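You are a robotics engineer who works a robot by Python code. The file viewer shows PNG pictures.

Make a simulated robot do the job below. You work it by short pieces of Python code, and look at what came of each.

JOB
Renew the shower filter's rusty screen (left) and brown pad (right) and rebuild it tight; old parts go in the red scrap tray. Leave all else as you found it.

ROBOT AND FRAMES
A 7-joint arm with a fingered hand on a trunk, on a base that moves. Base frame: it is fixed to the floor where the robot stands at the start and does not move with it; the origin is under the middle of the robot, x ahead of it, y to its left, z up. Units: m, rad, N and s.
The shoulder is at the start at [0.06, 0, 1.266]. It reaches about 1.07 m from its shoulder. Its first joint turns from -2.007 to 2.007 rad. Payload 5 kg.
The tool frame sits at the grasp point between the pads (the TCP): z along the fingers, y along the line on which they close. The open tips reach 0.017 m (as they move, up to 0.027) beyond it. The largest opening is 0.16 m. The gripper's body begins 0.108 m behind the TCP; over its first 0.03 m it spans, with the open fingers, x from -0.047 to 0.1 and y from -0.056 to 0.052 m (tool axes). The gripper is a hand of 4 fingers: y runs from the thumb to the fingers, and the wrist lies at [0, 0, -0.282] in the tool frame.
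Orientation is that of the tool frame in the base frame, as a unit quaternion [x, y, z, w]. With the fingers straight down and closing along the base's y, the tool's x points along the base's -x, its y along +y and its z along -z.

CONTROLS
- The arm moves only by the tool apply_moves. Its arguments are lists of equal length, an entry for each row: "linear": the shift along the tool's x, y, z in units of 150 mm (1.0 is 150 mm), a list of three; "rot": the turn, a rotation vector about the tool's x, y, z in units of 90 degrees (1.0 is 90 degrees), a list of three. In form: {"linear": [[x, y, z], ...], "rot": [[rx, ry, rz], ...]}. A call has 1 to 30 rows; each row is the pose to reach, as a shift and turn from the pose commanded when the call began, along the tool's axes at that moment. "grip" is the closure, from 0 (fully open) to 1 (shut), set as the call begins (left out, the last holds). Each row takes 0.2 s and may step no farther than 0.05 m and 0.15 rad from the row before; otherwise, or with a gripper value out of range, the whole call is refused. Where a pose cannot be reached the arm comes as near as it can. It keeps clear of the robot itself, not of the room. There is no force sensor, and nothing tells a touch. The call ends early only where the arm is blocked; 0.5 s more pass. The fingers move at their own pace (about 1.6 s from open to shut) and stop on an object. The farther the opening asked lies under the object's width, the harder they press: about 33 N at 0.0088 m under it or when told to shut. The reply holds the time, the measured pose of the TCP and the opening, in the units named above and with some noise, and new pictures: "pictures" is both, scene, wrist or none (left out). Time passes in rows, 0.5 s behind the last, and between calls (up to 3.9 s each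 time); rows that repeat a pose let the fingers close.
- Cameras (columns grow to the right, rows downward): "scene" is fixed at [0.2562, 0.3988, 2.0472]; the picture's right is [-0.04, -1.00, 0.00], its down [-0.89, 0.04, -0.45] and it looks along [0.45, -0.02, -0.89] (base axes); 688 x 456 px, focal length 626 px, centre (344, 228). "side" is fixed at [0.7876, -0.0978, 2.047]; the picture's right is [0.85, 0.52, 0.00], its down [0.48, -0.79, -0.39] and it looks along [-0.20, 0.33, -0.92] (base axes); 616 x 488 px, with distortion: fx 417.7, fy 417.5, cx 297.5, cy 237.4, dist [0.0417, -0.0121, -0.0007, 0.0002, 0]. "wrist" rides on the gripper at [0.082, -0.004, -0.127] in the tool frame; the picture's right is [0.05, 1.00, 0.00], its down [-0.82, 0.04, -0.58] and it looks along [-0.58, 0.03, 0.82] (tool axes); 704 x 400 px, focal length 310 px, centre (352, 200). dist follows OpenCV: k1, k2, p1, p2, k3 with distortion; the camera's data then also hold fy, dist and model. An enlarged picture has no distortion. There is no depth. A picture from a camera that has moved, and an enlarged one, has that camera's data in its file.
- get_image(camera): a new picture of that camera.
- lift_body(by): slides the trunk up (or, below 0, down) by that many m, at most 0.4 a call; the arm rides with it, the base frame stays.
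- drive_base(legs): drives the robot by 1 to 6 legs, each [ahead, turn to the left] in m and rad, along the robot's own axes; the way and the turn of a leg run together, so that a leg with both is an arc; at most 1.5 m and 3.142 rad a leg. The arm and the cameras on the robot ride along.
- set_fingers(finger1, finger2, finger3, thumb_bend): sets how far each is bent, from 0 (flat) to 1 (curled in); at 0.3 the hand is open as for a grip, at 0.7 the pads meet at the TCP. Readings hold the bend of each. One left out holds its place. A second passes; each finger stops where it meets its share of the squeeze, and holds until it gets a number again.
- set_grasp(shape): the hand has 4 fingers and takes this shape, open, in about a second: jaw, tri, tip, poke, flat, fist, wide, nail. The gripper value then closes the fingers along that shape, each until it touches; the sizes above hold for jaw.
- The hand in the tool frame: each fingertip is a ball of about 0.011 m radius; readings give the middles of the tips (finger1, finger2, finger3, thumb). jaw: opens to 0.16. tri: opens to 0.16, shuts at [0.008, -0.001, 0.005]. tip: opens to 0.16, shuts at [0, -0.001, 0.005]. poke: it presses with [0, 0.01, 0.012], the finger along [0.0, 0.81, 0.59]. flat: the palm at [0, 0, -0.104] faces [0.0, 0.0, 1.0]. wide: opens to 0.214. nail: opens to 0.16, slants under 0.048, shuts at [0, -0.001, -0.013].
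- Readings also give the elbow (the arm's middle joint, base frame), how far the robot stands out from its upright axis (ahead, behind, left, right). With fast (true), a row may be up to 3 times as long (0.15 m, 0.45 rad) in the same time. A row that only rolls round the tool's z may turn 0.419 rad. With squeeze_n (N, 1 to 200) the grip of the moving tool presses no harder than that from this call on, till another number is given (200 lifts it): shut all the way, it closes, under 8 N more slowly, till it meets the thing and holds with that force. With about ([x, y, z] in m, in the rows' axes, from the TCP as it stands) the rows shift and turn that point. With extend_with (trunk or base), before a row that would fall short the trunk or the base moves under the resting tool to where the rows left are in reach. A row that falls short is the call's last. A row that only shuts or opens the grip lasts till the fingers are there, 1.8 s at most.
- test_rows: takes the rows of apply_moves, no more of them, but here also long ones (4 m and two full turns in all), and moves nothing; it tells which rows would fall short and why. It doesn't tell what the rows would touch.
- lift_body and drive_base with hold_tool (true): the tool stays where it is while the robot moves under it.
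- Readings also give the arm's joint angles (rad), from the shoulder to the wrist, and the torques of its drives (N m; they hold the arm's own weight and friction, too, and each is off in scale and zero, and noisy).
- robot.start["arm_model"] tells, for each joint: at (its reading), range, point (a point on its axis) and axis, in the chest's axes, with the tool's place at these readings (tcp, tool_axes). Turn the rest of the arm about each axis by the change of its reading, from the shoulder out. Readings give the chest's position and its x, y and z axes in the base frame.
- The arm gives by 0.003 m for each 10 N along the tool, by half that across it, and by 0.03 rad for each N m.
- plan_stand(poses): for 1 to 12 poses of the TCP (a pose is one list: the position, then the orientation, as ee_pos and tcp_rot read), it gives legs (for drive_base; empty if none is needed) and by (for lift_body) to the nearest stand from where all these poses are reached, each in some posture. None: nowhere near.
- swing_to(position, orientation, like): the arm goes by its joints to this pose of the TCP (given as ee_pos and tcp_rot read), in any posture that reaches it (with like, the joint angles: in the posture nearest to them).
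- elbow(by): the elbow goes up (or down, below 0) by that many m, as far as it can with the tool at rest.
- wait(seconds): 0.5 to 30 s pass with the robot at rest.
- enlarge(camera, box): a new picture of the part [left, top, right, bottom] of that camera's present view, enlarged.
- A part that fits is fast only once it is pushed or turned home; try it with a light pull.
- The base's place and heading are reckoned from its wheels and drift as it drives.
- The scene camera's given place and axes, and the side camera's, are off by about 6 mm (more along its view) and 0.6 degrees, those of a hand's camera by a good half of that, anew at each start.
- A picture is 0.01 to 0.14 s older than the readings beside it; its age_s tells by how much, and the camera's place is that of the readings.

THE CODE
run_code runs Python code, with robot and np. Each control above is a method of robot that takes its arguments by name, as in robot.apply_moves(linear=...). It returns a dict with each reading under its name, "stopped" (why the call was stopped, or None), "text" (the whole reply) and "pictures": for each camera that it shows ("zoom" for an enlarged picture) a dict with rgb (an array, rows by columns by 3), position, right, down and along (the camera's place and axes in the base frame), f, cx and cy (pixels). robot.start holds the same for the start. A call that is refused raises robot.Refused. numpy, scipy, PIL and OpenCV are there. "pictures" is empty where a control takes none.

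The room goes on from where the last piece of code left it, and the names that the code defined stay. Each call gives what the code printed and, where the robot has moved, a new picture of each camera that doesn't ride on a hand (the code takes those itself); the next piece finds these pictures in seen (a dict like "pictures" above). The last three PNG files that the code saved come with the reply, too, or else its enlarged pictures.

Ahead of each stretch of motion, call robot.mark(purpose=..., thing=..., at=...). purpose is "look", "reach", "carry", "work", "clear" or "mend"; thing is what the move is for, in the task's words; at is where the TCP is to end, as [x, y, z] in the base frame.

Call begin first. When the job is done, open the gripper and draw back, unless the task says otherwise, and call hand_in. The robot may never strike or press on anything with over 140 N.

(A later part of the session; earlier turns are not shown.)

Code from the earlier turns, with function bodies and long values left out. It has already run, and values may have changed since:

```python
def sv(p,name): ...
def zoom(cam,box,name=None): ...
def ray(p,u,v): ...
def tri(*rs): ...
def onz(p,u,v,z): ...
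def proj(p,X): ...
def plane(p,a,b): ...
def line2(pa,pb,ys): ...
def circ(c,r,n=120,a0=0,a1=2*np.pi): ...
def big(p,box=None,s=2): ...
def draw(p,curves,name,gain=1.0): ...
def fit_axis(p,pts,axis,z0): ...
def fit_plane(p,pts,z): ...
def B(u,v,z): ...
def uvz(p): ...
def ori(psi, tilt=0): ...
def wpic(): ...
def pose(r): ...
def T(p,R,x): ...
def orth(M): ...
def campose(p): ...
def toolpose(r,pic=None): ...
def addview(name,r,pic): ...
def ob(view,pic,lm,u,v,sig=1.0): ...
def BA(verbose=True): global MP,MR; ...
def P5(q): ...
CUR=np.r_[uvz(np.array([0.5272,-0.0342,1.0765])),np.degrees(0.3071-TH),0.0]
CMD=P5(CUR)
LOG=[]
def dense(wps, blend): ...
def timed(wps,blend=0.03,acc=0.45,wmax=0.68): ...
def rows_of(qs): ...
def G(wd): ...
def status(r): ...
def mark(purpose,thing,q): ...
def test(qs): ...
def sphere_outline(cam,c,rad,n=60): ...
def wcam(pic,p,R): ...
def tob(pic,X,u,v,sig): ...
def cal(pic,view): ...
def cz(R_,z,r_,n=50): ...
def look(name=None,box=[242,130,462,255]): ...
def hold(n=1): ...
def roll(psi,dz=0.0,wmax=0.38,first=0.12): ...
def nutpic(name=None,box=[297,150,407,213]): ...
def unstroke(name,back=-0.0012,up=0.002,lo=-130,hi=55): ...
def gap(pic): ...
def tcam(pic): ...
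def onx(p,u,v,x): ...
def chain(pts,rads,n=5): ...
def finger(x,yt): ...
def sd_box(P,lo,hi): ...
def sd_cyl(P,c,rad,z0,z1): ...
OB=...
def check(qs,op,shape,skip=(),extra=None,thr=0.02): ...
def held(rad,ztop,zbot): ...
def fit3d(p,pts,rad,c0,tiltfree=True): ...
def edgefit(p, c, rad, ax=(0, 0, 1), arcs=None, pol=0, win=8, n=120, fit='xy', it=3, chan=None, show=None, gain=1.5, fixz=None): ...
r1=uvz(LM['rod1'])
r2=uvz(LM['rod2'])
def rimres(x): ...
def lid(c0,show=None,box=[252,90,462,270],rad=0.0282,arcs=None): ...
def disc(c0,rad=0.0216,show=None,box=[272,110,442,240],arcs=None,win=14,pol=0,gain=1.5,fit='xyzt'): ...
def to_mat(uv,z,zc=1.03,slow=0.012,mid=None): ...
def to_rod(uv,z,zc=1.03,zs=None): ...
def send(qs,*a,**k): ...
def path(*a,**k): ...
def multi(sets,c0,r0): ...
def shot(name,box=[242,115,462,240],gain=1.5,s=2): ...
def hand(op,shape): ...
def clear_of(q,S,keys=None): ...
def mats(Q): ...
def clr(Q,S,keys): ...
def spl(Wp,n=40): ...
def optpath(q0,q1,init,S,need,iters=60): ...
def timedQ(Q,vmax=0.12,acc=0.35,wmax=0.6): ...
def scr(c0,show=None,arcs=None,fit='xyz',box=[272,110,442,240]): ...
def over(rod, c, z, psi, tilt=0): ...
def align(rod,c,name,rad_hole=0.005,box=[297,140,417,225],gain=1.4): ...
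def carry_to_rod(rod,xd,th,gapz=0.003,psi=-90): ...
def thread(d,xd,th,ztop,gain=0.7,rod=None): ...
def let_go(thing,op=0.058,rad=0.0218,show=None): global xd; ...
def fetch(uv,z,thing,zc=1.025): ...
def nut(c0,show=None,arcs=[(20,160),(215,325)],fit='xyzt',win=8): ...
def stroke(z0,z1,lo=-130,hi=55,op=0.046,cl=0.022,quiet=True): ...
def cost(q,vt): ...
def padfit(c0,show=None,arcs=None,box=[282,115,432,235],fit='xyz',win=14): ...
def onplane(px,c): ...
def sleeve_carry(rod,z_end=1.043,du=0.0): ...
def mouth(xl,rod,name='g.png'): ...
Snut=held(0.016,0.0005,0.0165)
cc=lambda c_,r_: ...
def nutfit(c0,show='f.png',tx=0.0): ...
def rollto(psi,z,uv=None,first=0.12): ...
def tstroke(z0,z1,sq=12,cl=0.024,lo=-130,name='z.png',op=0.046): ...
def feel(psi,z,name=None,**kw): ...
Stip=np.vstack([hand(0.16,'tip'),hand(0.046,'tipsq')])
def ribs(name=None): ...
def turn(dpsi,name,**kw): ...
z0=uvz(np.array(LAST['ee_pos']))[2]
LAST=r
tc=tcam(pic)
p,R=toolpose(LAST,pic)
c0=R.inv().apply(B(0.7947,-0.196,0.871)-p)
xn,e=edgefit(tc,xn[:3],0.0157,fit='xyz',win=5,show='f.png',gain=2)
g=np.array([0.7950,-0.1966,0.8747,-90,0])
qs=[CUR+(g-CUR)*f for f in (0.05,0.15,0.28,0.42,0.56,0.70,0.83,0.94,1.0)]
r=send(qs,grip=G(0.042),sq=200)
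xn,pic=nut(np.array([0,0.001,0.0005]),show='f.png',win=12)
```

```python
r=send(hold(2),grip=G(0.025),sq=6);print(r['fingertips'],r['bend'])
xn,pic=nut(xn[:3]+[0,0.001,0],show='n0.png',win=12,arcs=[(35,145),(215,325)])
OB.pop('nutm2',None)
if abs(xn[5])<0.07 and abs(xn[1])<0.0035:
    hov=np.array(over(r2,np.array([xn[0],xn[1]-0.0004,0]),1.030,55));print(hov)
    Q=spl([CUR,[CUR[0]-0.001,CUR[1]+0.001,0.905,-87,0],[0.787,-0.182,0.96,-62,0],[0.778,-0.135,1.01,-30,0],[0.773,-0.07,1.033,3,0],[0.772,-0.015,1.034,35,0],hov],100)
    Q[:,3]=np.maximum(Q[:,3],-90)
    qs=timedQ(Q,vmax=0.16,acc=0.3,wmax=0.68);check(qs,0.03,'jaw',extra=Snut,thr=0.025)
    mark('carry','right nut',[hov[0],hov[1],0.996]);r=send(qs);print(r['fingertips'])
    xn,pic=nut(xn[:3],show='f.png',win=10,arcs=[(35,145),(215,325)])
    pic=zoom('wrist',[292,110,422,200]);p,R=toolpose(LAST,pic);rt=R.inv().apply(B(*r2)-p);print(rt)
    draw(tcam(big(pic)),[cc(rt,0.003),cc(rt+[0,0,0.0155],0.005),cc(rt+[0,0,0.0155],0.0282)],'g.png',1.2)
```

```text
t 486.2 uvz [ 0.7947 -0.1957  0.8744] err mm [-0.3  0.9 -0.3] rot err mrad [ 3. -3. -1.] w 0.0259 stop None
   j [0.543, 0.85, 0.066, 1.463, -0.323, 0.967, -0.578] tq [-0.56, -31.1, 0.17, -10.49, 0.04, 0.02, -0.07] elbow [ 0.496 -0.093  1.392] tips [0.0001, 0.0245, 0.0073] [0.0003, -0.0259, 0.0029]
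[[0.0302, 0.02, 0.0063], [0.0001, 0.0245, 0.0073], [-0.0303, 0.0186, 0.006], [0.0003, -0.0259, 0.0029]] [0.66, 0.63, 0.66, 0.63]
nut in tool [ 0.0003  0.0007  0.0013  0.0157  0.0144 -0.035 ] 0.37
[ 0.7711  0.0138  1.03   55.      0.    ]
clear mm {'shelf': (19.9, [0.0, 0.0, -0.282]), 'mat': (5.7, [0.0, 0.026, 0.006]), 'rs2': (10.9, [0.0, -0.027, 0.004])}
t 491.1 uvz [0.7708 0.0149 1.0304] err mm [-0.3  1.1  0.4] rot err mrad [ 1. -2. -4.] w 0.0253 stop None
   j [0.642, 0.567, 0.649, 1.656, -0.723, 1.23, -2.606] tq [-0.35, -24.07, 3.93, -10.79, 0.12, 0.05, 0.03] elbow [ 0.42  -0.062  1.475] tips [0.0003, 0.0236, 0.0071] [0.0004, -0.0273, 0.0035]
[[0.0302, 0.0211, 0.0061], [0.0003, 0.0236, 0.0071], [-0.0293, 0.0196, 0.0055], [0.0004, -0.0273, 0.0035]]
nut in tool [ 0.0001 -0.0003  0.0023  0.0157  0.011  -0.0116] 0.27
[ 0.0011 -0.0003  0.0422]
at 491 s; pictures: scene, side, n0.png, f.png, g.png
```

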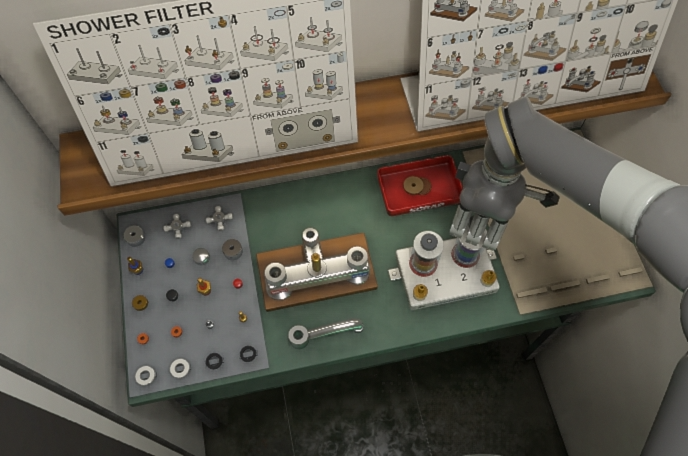

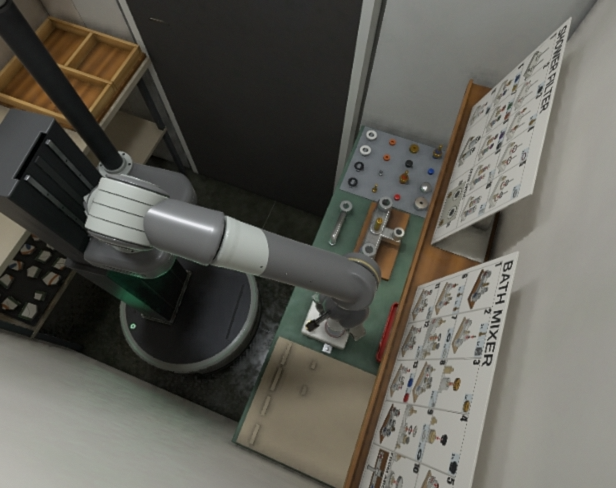

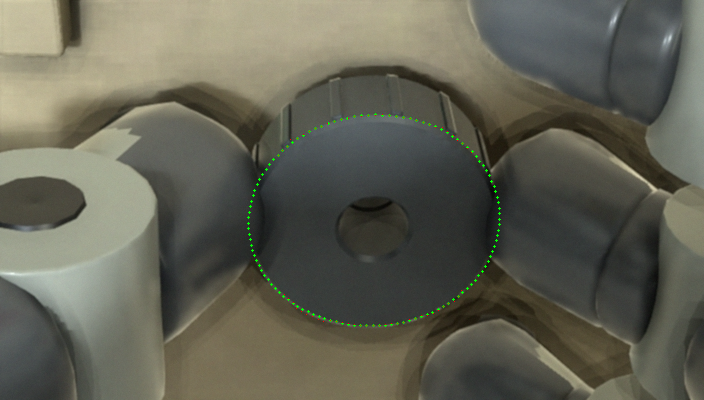

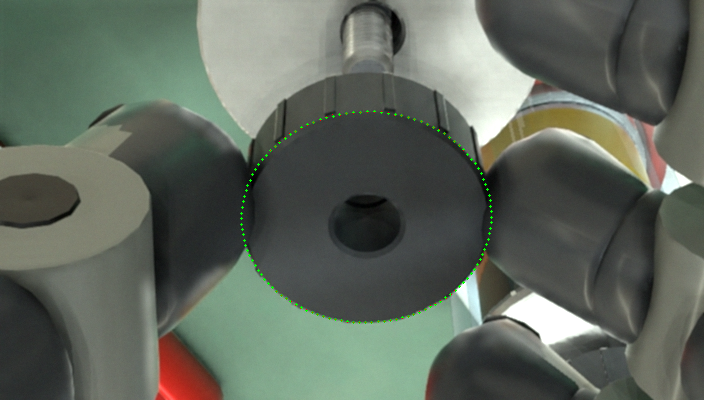

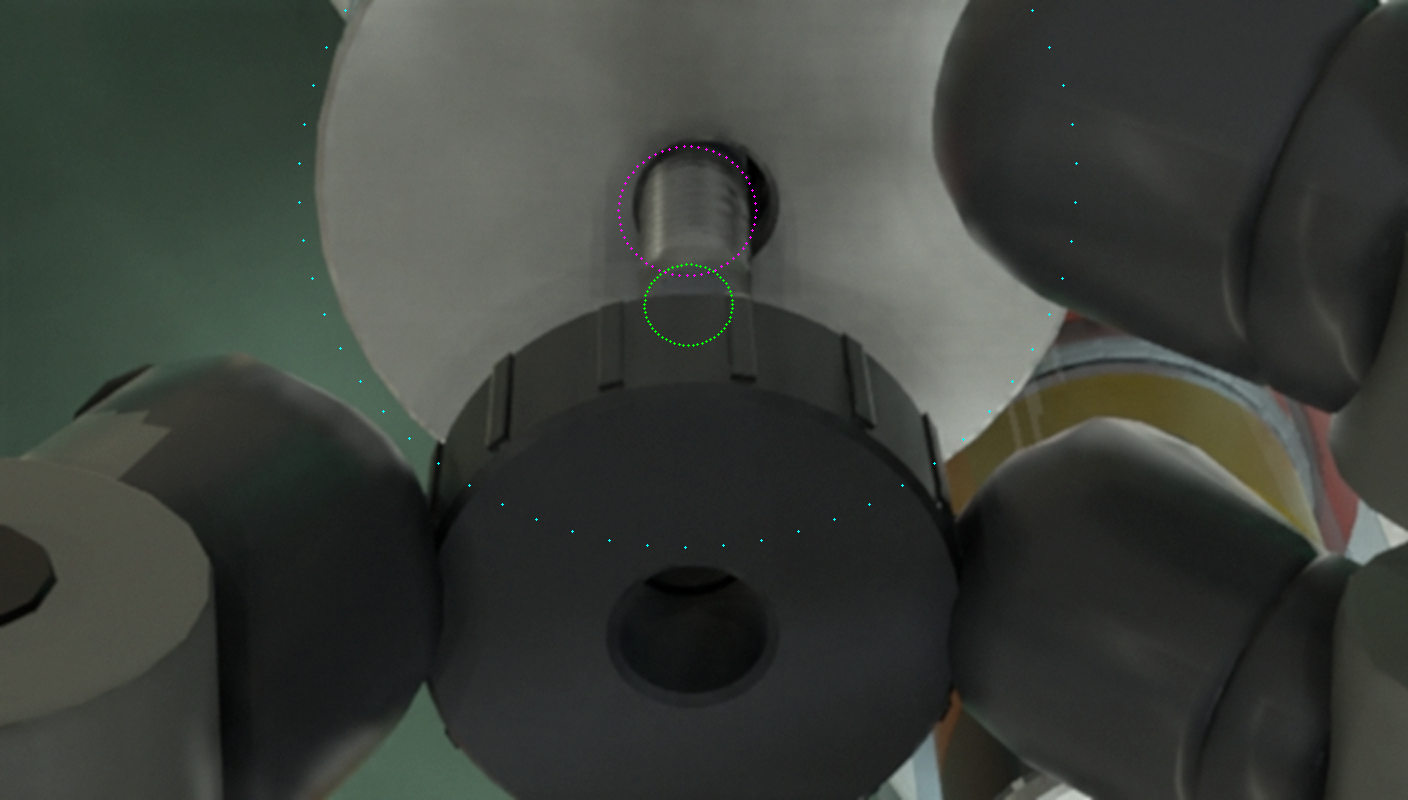

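```python
u0,v0=CUR[0]-0.0005,CUR[1]-0.0001
qs=path(([u0,v0,1.010,55,0],0.06,0.001),([u0,v0,0.9972,55,0],0.018));print(len(qs))
r=send(qs);print(r['fingertips'])
xn=nutfit([0.0005,0.0,0.0015]);pn=nutpic('z.png');print(gap(pn))
```

```text
6
t 492.6 uvz [0.77   0.0131 0.9968] err mm [-0.6 -0.5 -0.4] rot err mrad [ 1. -2.  2.] w 0.0253 stop None
   j [0.632, 0.607, 0.634, 1.686, -0.73, 1.155, -2.566] tq [-1.66, -24.35, 5.07, -10.69, 0.28, -0.03, -0.03] elbow [ 0.432 -0.068  1.466] tips [0.0003, 0.0236, 0.0071] [0.0004, -0.0273, 0.0035]
[[0.0302, 0.0211, 0.0061], [0.0003, 0.0236, 0.0071], [-0.0293, 0.0196, 0.0055], [0.0004, -0.0273, 0.0035]]
nut [ 0.0003 -0.0004  0.0026] 0.57 [-0.004 -0.004  1.   ] [0.7703 0.0134 0.9944]
(165, 185, 350, 390)
at 493 s; pictures: scene, side, f.png, z.png
```

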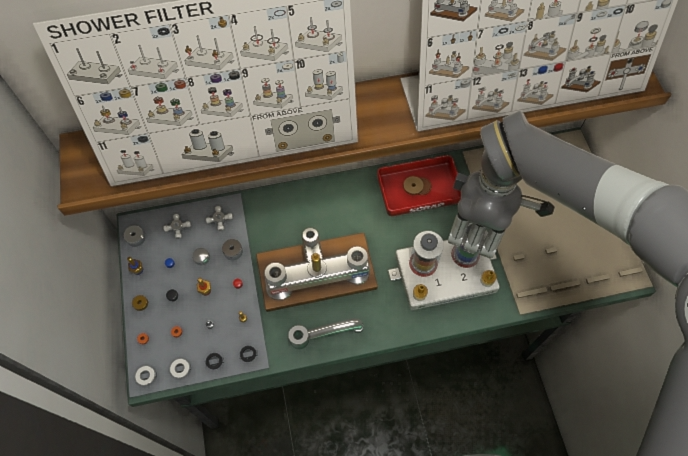

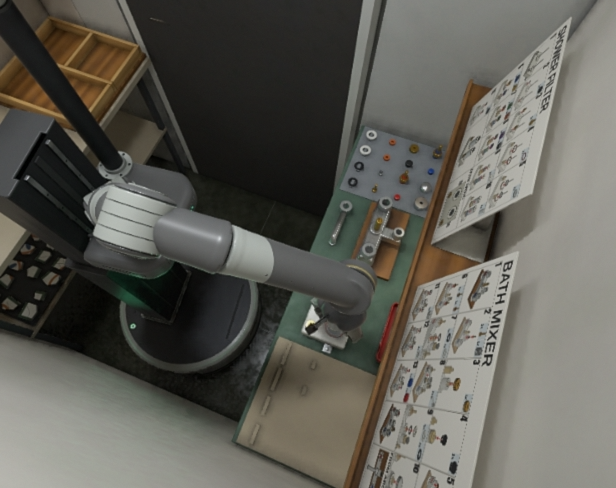

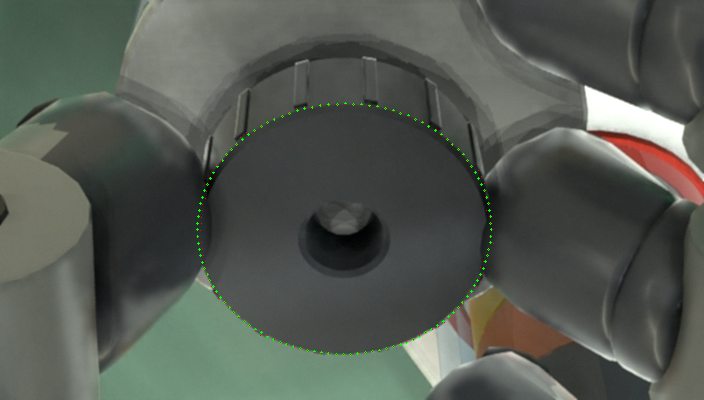

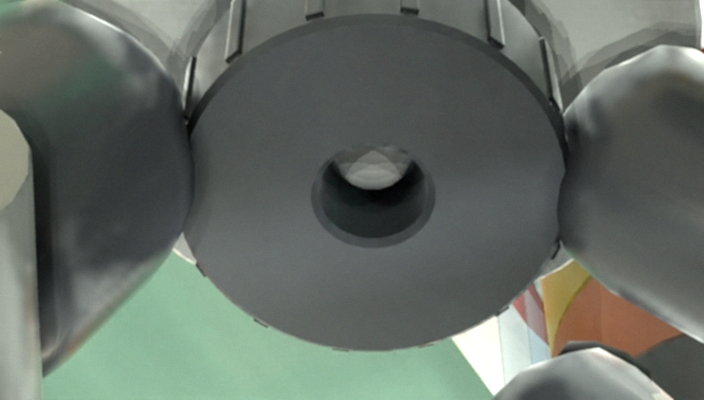

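```python
for op in (0.03,0.046): check([np.array([r2[0],r2[1],0.9915,ps,0]) for ps in np.arange(55,-131,-5)],op,'jaw',skip=('rod2',),thr=0.025)
mark('work','right nut',[r2[0],r2[1],0.9915])
r=send(rollto(-130,0.9955),grip=G(0.024),sq=12);pn=nutpic('n0.png');print(gap(pn))
```

```text
clear mm {'rod1': (22.7, [0.03, 0.045, -0.013]), 'col1': (14.5, [-0.03, 0.031, 0.001]), 'col2': (2.5, [0.0, 0.026, 0.006]), 'nutA': (12.1, [0.03, 0.045, -0.013])}
clear mm {'rod1': (18.7, [0.03, 0.051, -0.014]), 'col1': (10.1, [-0.03, 0.034, 0.006]), 'col2': (3.6, [0.0, 0.034, 0.006]), 'nutA': (9.0, [0.03, 0.047, -0.009])}
t 495.2 uvz [0.7698 0.0142 0.9951] err mm [-0.8  0.5 -0.4] rot err mrad [ 1. -4.  6.] w 0.0249 stop None
   j [0.148, 0.524, -0.016, 1.688, -0.281, 1.084, 0.367] tq [-0.57, -24.08, -0.2, -9.86, 0.05, 0.07, -0.05] elbow [0.431 0.022 1.478] tips [0.0008, 0.0248, 0.0075] [-0.0001, -0.0257, 0.0041]
(158, 196, 354, 382)
at 495 s; pictures: scene, side, n0.png
```

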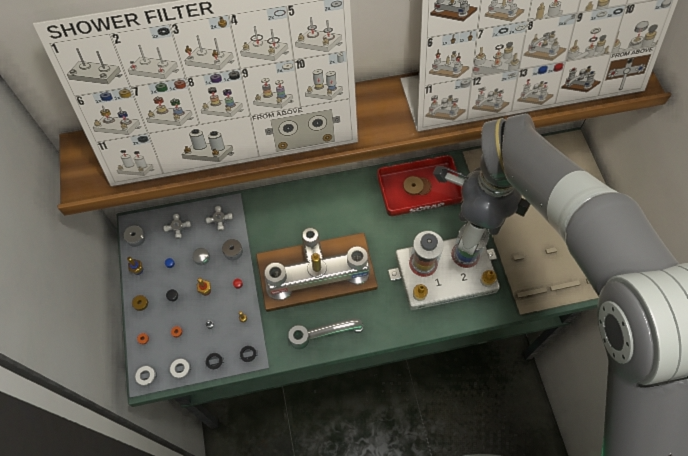

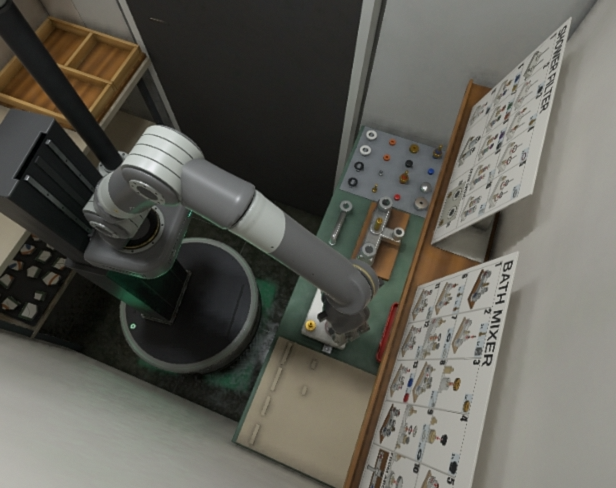

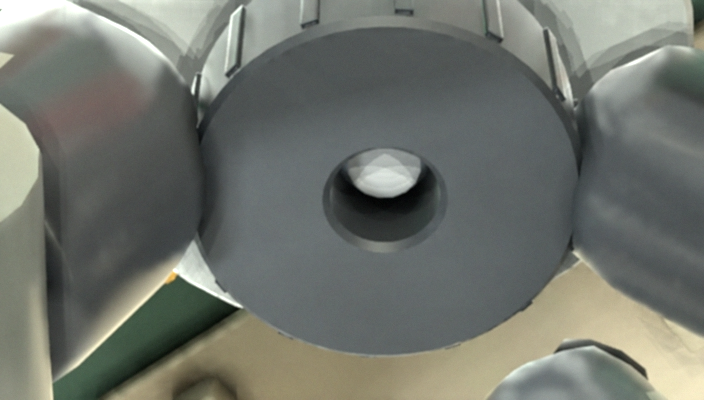

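```python
for i,(z0,z1) in enumerate(((0.9955,0.9946),(0.9948,0.9940),(0.9942,0.9934))):
    pn=tstroke(z0,z1,sq=15,cl=0.023,name=f'n{i}.png')
```

```text
t 502.5 gap (154, 204, 358, 391) w 0.0247 tq [-0.42, -26.28, -1.88, -11.08, -0.45, -0.22, -0.04] err [-0.6  0.5 -1.2] rot [ 3.  3. -7.]
t 509.9 gap (149, 211, 360, 388) w 0.0251 tq [-0.27, -26.46, -0.9, -11.14, -0.2, -0.23, -0.07] err [0.9 0.5 0.2] rot [-3.  3. -3.]
t 517.6 gap (145, 210, 355, 392) w 0.0239 tq [-0.26, -25.67, -1.39, -11.17, -0.08, -0.62, -0.1] err [-1.1 -0.3  0.5] rot [ 2.  1. -5.]
at 518 s; pictures: scene, side, n0.png, n1.png, n2.png
```

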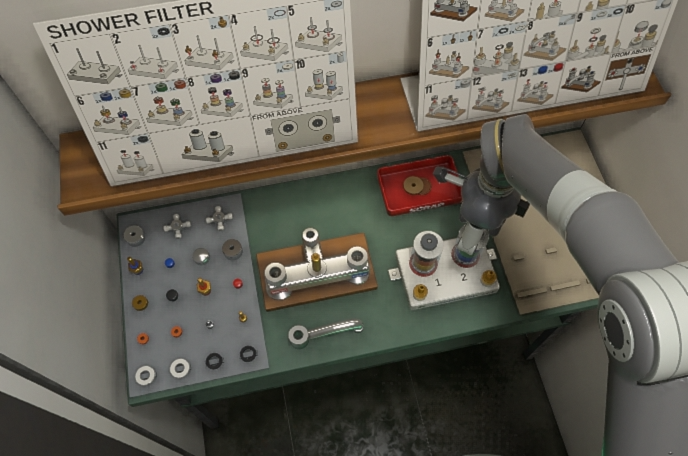

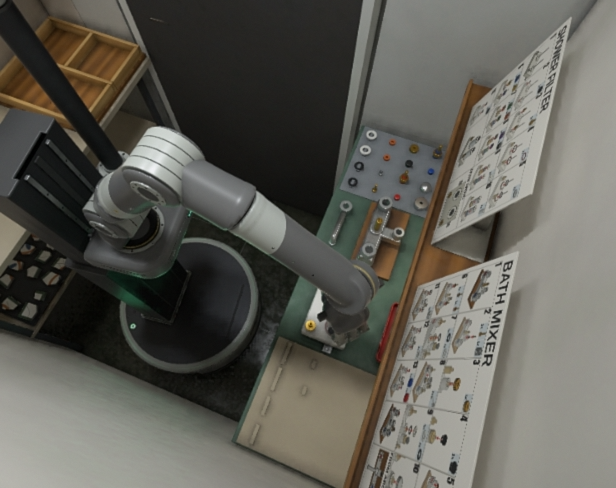

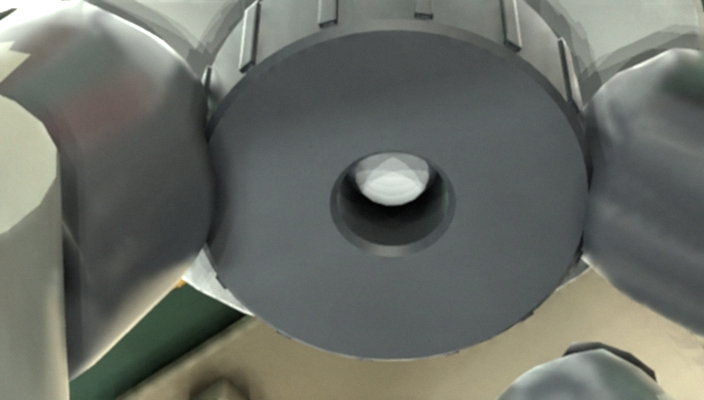

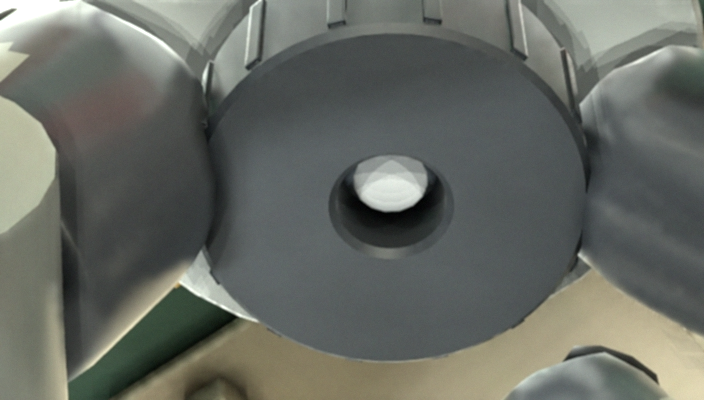

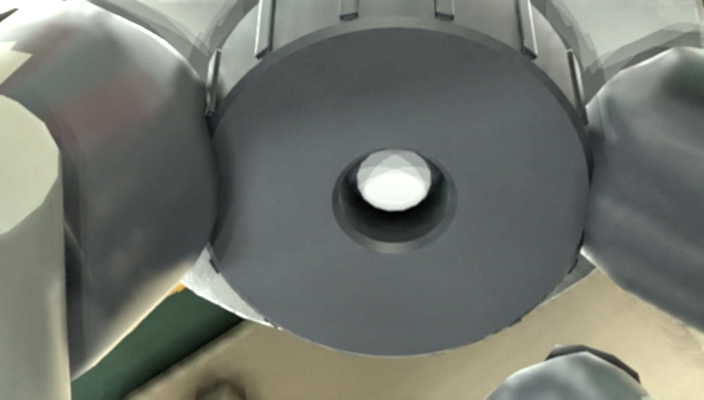

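```python
for i,(z0,z1) in enumerate(((0.9936,0.9929),(0.9931,0.9924),(0.9927,0.9922))):
    pn=tstroke(z0,z1,sq=15 if i<2 else 200,cl=0.023 if i<2 else 0.022,name=f'n{i}.png')
c,ph=ribs()
```

```text
t 525.0 gap (141, 218, 359, 397) w 0.0236 tq [-0.34, -26.6, -0.59, -11.89, 0.07, -0.6, -0.04] err [-1.  -0.1 -0.1] rot [ 1.  3. -7.]
t 532.7 gap (137, 216, 353, 394) w 0.0255 tq [0.71, -25.56, -1.49, -12.14, -0.37, -0.81, -0.03] err [ 0.   1.1 -1.5] rot [ 2.  7. -5.]
t 539.9 gap (132, 217, 349, 401) w 0.0239 tq [-0.04, -25.55, -1.03, -11.94, -0.3, -0.65, -0.04] err [-1.8  1.1 -0.5] rot [-2.  6.  2.]
nut axis in tool [-0.0001  0.002   0.0042] rib phase tool -12.2 world 10.9 {12: np.float64(0.42), 14: np.float64(0.6), 16: np.float64(0.13)}
at 540 s; pictures: scene, side, n0.png, n1.png, n2.png
```

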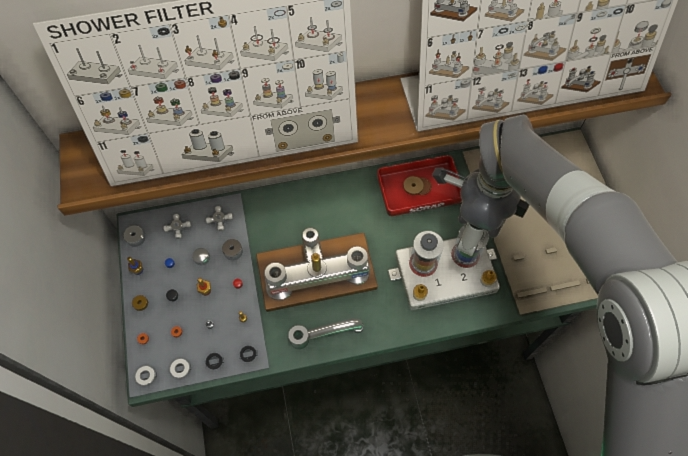

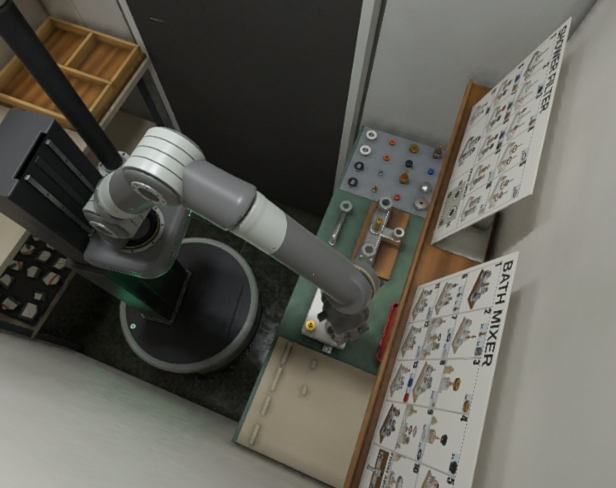

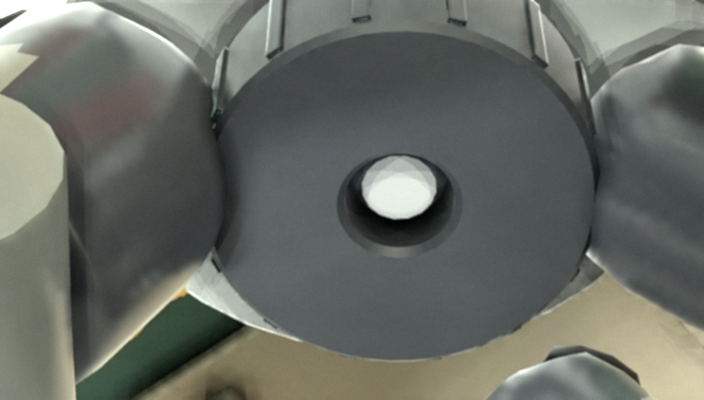

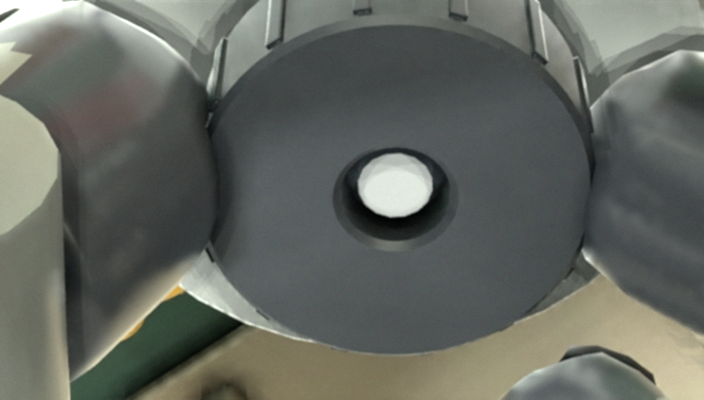

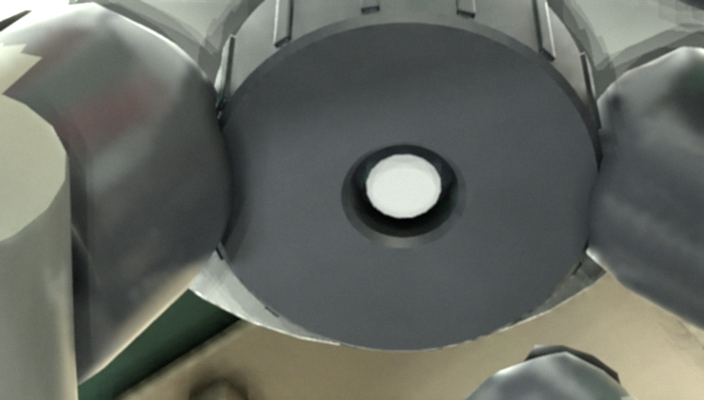

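```python
send(hold(1)+rollto(55,0.9928),grip=G(0.046),quiet=True);c,ph0=ribs('n0.png')
r=feel(-70,0.9925,grip=G(0.022),sq=200);c,ph=ribs('n1.png')
if abs(r['joint torques'][6])<0.15 and abs(c[0])<0.002 and abs((ph-ph0+12.86)%25.71-12.86)<8:
    r=feel(-130,0.9924);c,ph=ribs('n2.png')
```

```text
nut axis in tool [0.0003 0.0003 0.0046] rib phase tool -7.0 world 10.7 {12: np.float64(0.41), 14: np.float64(0.6), 16: np.float64(0.17)}
psi -70 t 546.5 gap (130, 215, 345, 388) w 0.0241 tq [-1.68, -25.61, 2.8, -11.28, 0.53, -0.13, -0.11] err [ 0.3  0.5 -1.2] rot [1. 2. 2.] [[-0.0006, 0.0254, 0.0076], [0.0001, -0.0248, 0.0035]]
nut axis in tool [-0.0002  0.0011  0.0046] rib phase tool -11.4 world 18.6 {12: np.float64(0.42), 14: np.float64(0.56), 16: np.float64(0.11)}
psi -130 t 548.0 gap (130, 213, 343, 395) w 0.023 tq [0.28, -26.19, -0.99, -11.91, -0.22, -0.38, 0.07] err [-2.3 -0.  -1. ] rot [2. 1. 2.] [[-0.0006, 0.0254, 0.0076], [0.0001, -0.0248, 0.0035]]
nut axis in tool [0.0002 0.0014 0.0043] rib phase tool 11.0 world 13.4 {12: np.float64(0.41), 14: np.float64(0.61), 16: np.float64(0.12)}
at 548 s; pictures: scene, side, n0.png, n1.png, n2.png
```

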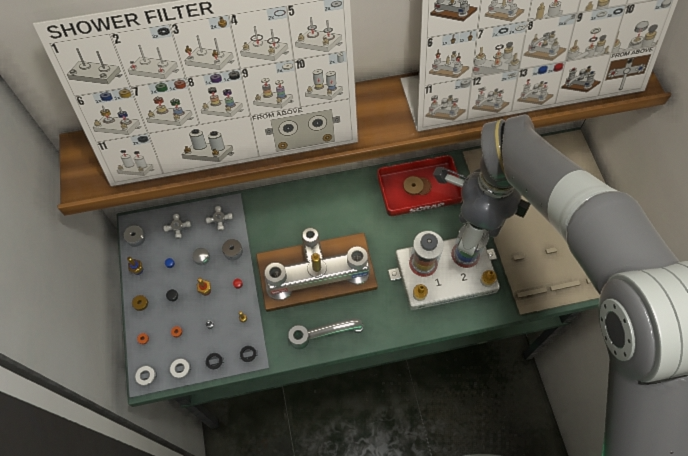

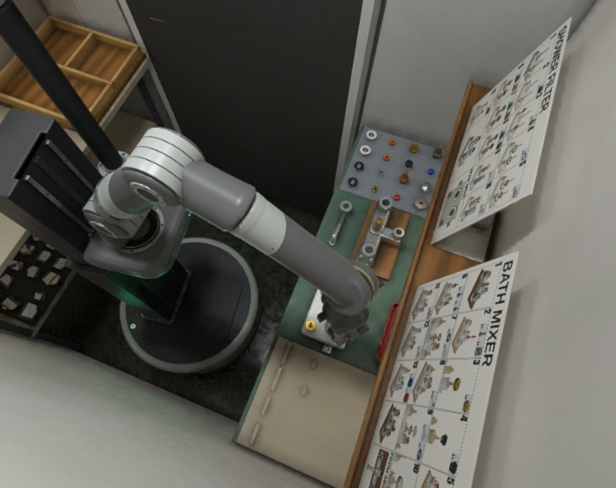

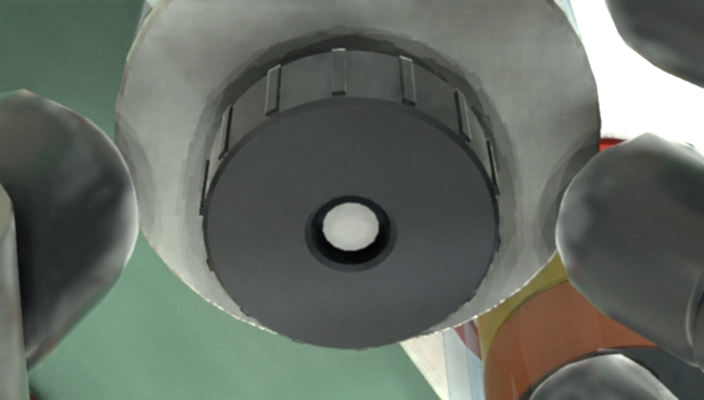

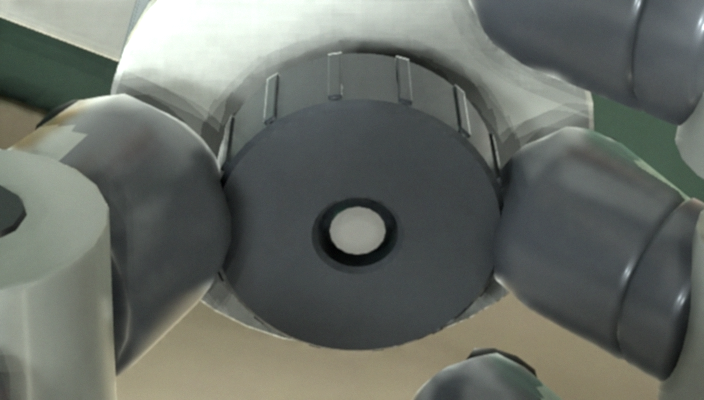

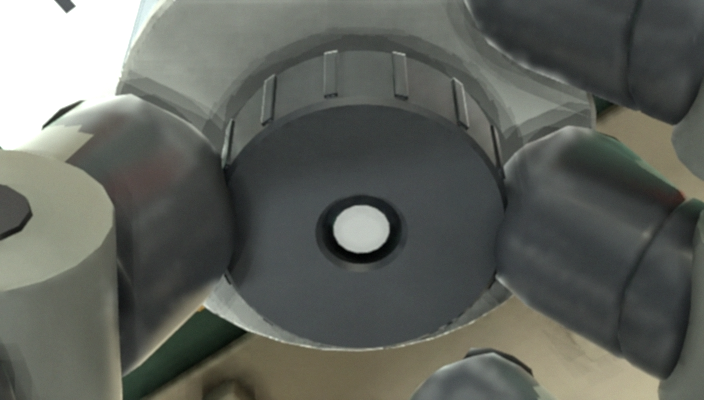

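```python
for ps in (-130,-100,-70,-55,-45,-40): print(ps,{k:round(v*1000) for k,v in clear_of([r2[0],r2[1],0.9925,ps,0],Stip).items() if v<0.03})
r=robot.set_grasp(shape='tip');LAST=r;print(r['stopped'],r['grip_width'])
g=np.array([CUR[0],CUR[1],0.9928,-48,0])
qs=[CUR+(g-CUR)*f for f in (0.04,0.13,0.26,0.40,0.54,0.68,0.80,0.90,0.97,1.0)]
r=send(qs,grip=G(0.042));print(r['fingertips']);c,ph=ribs('n0.png')
```

```text
-130 {'rod2': 19, 'col2': 5}
-100 {'rod2': 19, 'col2': 5}
-70 {'rod2': 19, 'col2': 5}
-55 {'rod2': 19, 'col1': 27, 'col2': 5}
-45 {'rod2': 19, 'col1': 14, 'col2': 5, 'nutA': 18}
-40 {'rod1': 23, 'rod2': 19, 'col1': 9, 'col2': 5, 'nutA': 11}
None 0.1597
t 551.4 uvz [0.7698 0.0134 0.9915] err mm [-0.8 -0.3 -1.3] rot err mrad [-1. -2.  3.] w 0.0412 stop None
   j [0.379, 0.548, 0.288, 1.688, -0.482, 1.089, -0.916] tq [-0.59, -26.19, 1.21, -10.88, 0.18, 0.07, 0.0] elbow [ 0.433 -0.016  1.476] tips [0.0001, 0.0271, 0.0058] [-0.0004, -0.0351, 0.0034]
[[0.0293, 0.1224, -0.0148], [0.0001, 0.0271, 0.0058], [-0.03, 0.1233, -0.0134], [-0.0004, -0.0351, 0.0034]]
nut axis in tool [-0.      0.      0.0034] rib phase tool -10.0 world 13.6 {12: np.float64(0.4), 14: np.float64(0.6), 16: np.float64(0.16)}
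at 551 s; pictures: scene, side, n0.png
```

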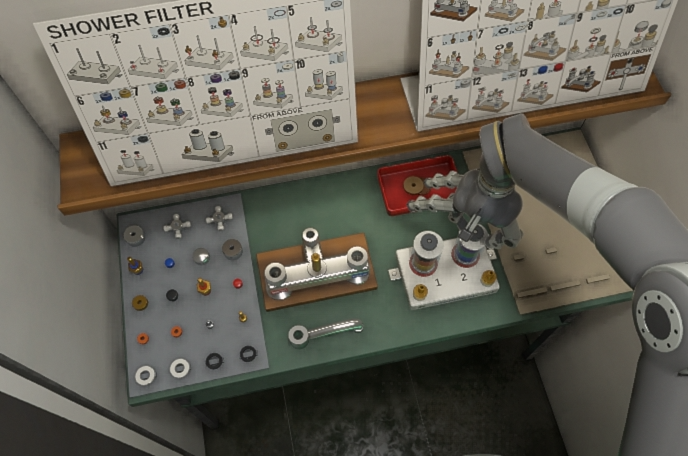

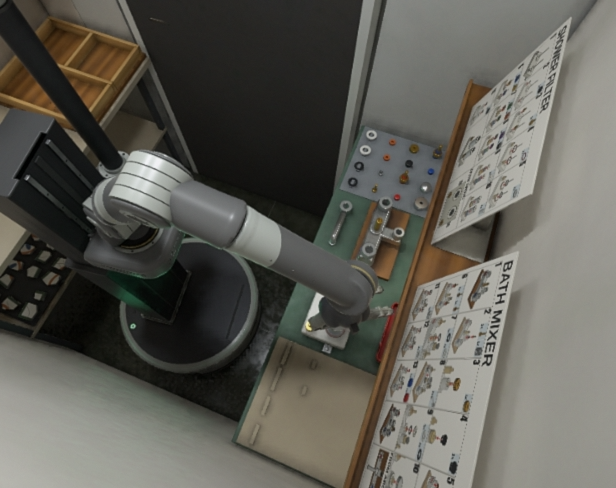

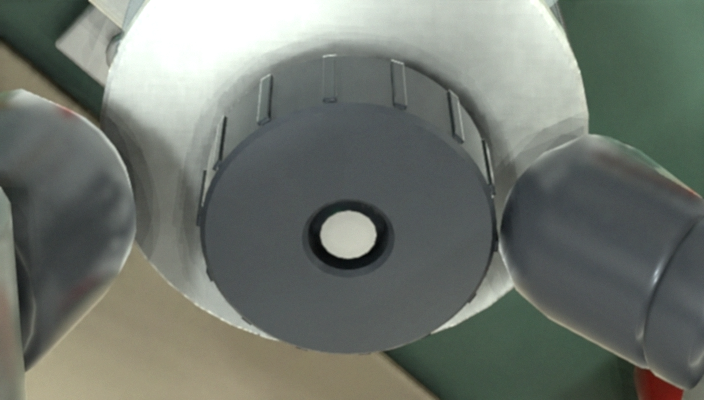

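```python
def turn(dpsi,name,**kw):
    n=max(2,int(np.ceil(abs(dpsi)/7)));f=(1-np.cos(np.pi*np.arange(1,n+1)/n))/2*0.5+0.5*np.arange(1,n+1)/n
    r=send((hold(1) if kw else [])+[CUR+np.array([0,0,0,dpsi*x,0]) for x in f],quiet=True,**kw);p,R=pose(r)
    print('psi',CUR[3],'t',r['time_s'],'w',r['grip_width'],'tq',r['joint torques'],'err',np.round(uvz(p-CMD[0])*1000,1),'rot',np.round(uvz((R*CMD[1].inv()).as_rotvec())*1000))
    c,ph=ribs(name);return r,c,ph
for i in range(4):
    r,c,ph1=turn(-20,'n1.png',**(dict(grip=G(0.016),sq=200) if i==0 else {}))
    lag=(ph-ph1)%25.71;lag=lag-25.71 if lag>23 else lag;ph=ph1;print('   nut advanced',round(20-lag,1))
    if abs(c[0])>0.0025 or lag>14: break
```

```text
psi -68.0 t 553.3 w 0.0283 tq [-0.29, -27.21, 2.0, -11.46, 0.31, 0.59, 0.2] err [ 0.3 -0.3 -2.2] rot [ 2. -4. 10.]
nut axis in tool [-0.0004  0.      0.0028] rib phase tool -11.1 world 20.8 {12: np.float64(0.38), 14: np.float64(0.59), 16: np.float64(0.17)}
   nut advanced 18.8
psi -88.0 t 554.3 w 0.0283 tq [-0.49, -27.63, 0.57, -10.88, 0.48, 0.53, 0.25] err [ 0.4 -0.4 -2.2] rot [ 5. -6. 10.]
nut axis in tool [-0.0004  0.0001  0.0028] rib phase tool -12.8 world 2.6 {12: np.float64(0.4), 14: np.float64(0.59), 16: np.float64(0.16)}
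   nut advanced 18.3
psi -108.0 t 555.2 w 0.0279 tq [-0.73, -28.71, 0.57, -11.29, 0.78, 0.77, 0.48] err [ 0.3 -0.2 -2. ] rot [ 0. -4. 13.]
nut axis in tool [-0.0009  0.0004  0.0037] rib phase tool 9.3 world 12.0 {12: np.float64(0.42), 14: np.float64(0.54), 16: np.float64(0.11)}
   nut advanced 16.4
psi -128.0 t 556.2 w 0.0273 tq [1.95, -27.65, -3.79, -9.43, -0.76, 1.08, 0.34] err [ 3.7  3.8 -2.4] rot [ 4. -5.  9.]
nut axis in tool [-0.0046  0.0005  0.0035] rib phase tool -1.7 world 2.8 {12: np.float64(0.12), 14: np.float64(0.7), 16: np.float64(0.17)}
   nut advanced 9.0
at 556 s; pictures: scene, side, n1.png
```

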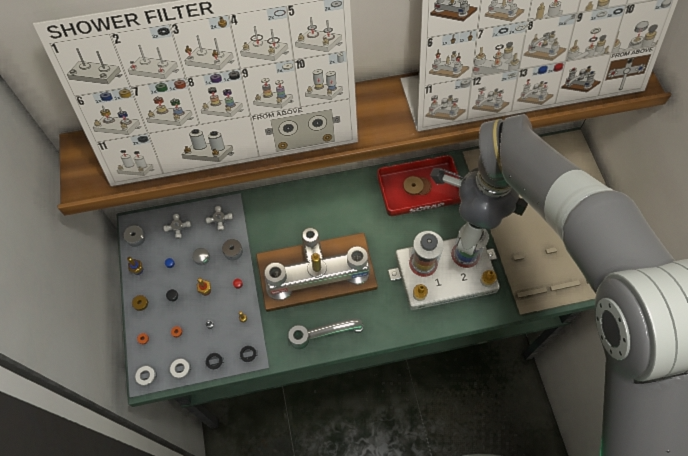

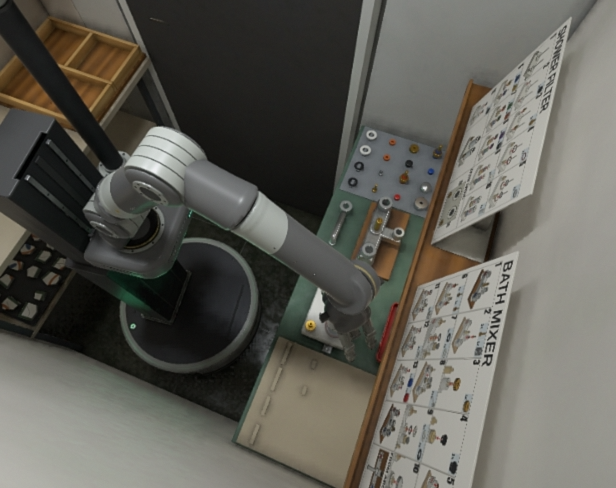

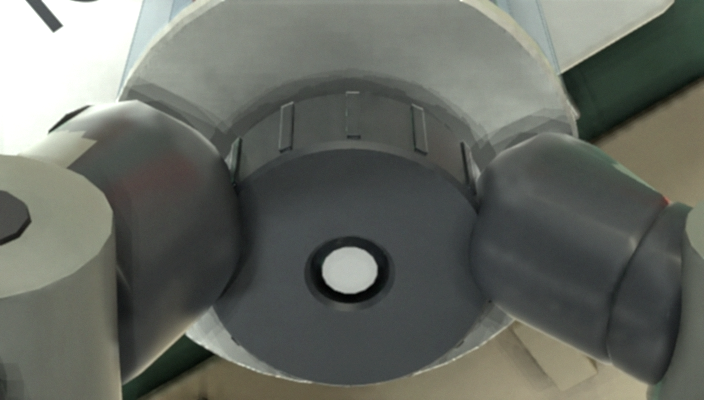

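```python
r=send(hold(1)+rollto(-85,0.9928),grip=G(0.042));c,ph=ribs('n0.png')
print(uvz(ori(CUR[3]).apply([c[0],c[1],0])))
```

```text
t 558.5 uvz [0.7708 0.0143 0.9925] err mm [ 0.2  0.6 -0.3] rot err mrad [1. 1. 1.] w 0.0406 stop None
   j [0.288, 0.536, 0.164, 1.686, -0.394, 1.086, -0.332] tq [-0.78, -25.75, 0.12, -11.54, 0.07, 0.1, -0.01] elbow [ 0.433 -0.002  1.476] tips [-0.0003, 0.0308, 0.0057] [-0.0002, -0.0332, 0.0044]
nut axis in tool [-0.0006 -0.0002  0.0047] rib phase tool -11.2 world 3.5 {12: np.float64(0.41), 14: np.float64(0.59), 16: np.float64(0.17)}
[-0.0001 -0.0006  0.    ]
at 558 s; pictures: scene, side, n0.png
```

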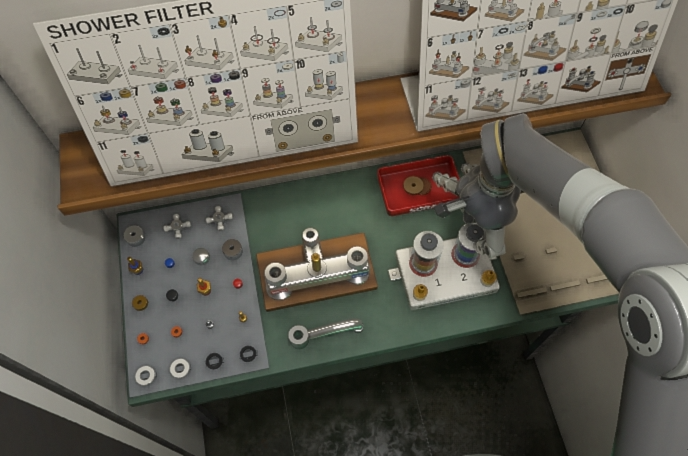

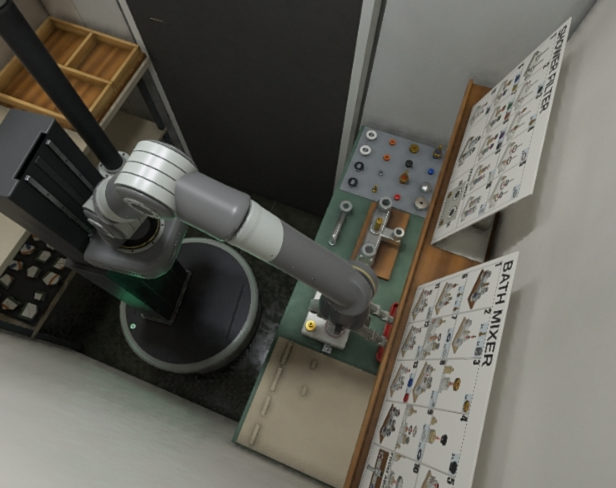

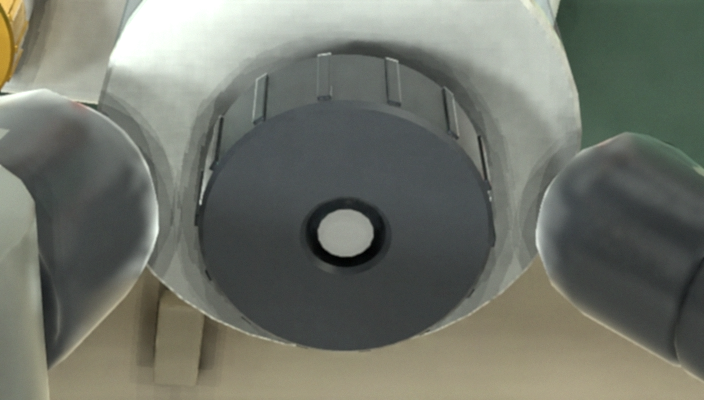

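```python
g=CUR+np.array([0,-0.0009,-0.0005,0,0])
qs=[g.copy(),g.copy(),g.copy()]+[g+[0,0,0,-16*f,0] for f in (0.28,0.72,1.0)]
r=send(qs,grip=G(0.016),sq=200);c,ph1=ribs('n1.png')
lag=(ph-ph1)%25.71;lag=lag-25.71 if lag>23 else lag;ph=ph1;print('nut advanced',round(16-lag,1))
```

```text
t 560.0 uvz [0.77   0.0118 0.9901] err mm [-0.6 -1.  -2.2] rot err mrad [ 3. -1.  4.] w 0.0266 stop None
   j [0.243, 0.534, 0.103, 1.689, -0.356, 1.079, -0.084] tq [-2.67, -27.67, 2.14, -12.88, 1.12, 0.0, 0.23] elbow [0.432 0.009 1.476] tips [-0.0002, 0.0232, 0.0061] [0.0002, -0.0254, 0.0045]
nut axis in tool [0.0026 0.0004 0.0022] rib phase tool -0.9 world 2.9 {12: np.float64(0.13), 14: np.float64(0.74), 16: np.float64(0.16)}
nut advanced 0.6
at 560 s; pictures: scene, side, n1.png
```

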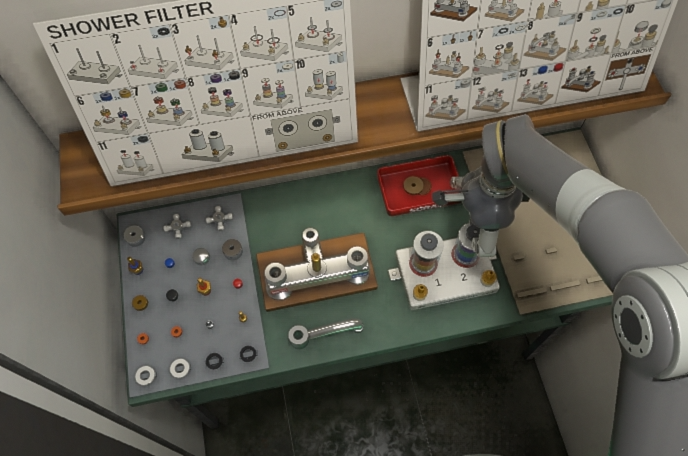

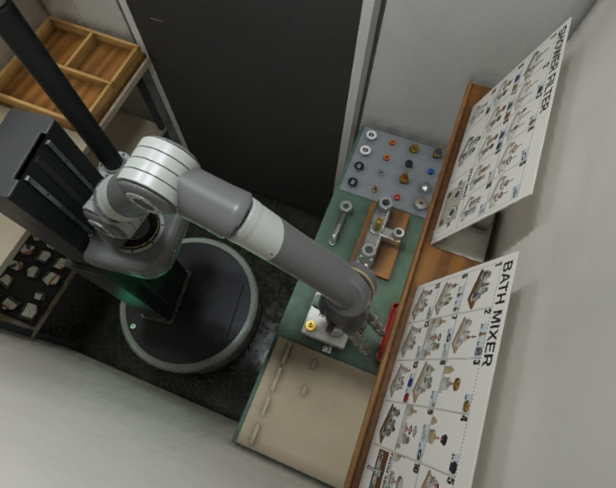

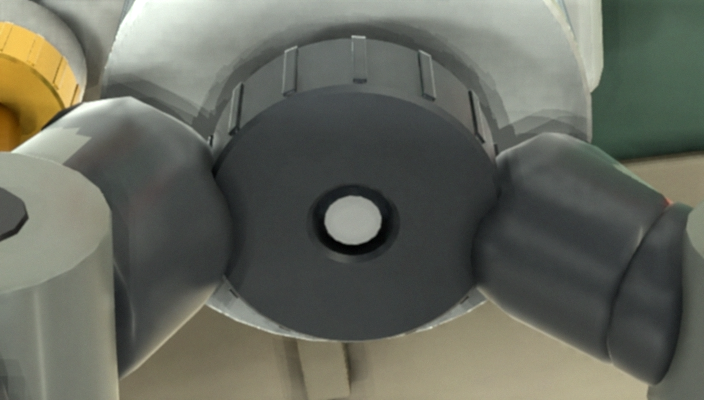

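```python
z0=uvz(np.array(LAST['ee_pos']))[2]
r=send([CUR+[0,0,0.0015,0,0],CUR+[0,0,0.003,0,0]]);c,ph=ribs('n0.png');print('rise',uvz(np.array(r['ee_pos']))[2]-z0)
mark('clear','right nut',[0.66,-0.08,1.12])
r=send(hold(1),grip=G(0.06));c,ph=ribs('n1.png');nutpic('n2.png')
for q,r_ in LOG:
    if 238<r_['time_s']<260: print(r_['time_s'],np.round(q,4).tolist(),r_['shape'],r_['grip_width'],'tq7',r_['joint torques'][6])
```

```text
t 560.8 uvz [0.77   0.0118 0.9905] err mm [-0.6 -1.  -4.8] rot err mrad [2. 1. 4.] w 0.0267 stop None
   j [0.243, 0.532, 0.101, 1.689, -0.356, 1.08, -0.086] tq [-3.0, -30.37, 2.48, -14.08, 1.24, 0.17, 0.27] elbow [0.429 0.012 1.479] tips [-0.0002, 0.0232, 0.0061] [0.0002, -0.0254, 0.0045]
nut axis in tool [0.0026 0.0004 0.0026] rib phase tool -0.6 world 2.6 {12: np.float64(0.13), 14: np.float64(0.73), 16: np.float64(0.2)}
rise 0.00040000000000006697
t 562.3 uvz [0.7706 0.0117 0.9948] err mm [-0.  -1.1 -0.5] rot err mrad [ 3.  2. -1.] w 0.0596 stop None
   j [0.241, 0.529, 0.101, 1.684, -0.356, 1.091, -0.084] tq [-1.1, -25.63, 0.22, -11.28, 0.02, -0.02, -0.04] elbow [0.433 0.009 1.479] tips [0.001, 0.0394, 0.0061] [-0.0002, -0.0422, 0.0042]
nut axis in tool [0.0008 0.0004 0.007 ] rib phase tool -1.1 world 2.9 {12: np.float64(0.17), 14: np.float64(0.73), 16: np.float64(0.15)}
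238.5 [0.6708, -0.1672, 0.8965, -90.0, 0.0] jaw 0.0363 tq7 -0.05
242.0 [0.7697, 0.1017, 1.0047, -90.0, 0.0] jaw 0.0363 tq7 0.05
243.6 [0.7691, 0.1017, 0.9713, -90.0, 0.0] jaw 0.0363 tq7 0.0
244.7 [0.7691, 0.1017, 0.9713, -90.0, 0.0] jaw 0.0563 tq7 -0.06
247.4 [0.7706, 0.0137, 0.9917, -130.0, 0.0] jaw 0.0564 tq7 -0.08
247.9 [0.7702, 0.0131, 0.9917, -130.0, 0.0] jaw 0.0564 tq7 0.0
251.8 [0.7702, 0.0131, 0.9925, 55.0, 0.0] jaw 0.0235 tq7 -0.12
255.5 [0.7702, 0.0131, 0.9918, -130.0, 0.0] jaw 0.0458 tq7 -0.07
258.8 [0.7702, 0.0131, 0.9927, 55.0, 0.0] jaw 0.0238 tq7 -0.04
at 562 s; pictures: scene, side, n0.png, n1.png, n2.png
```

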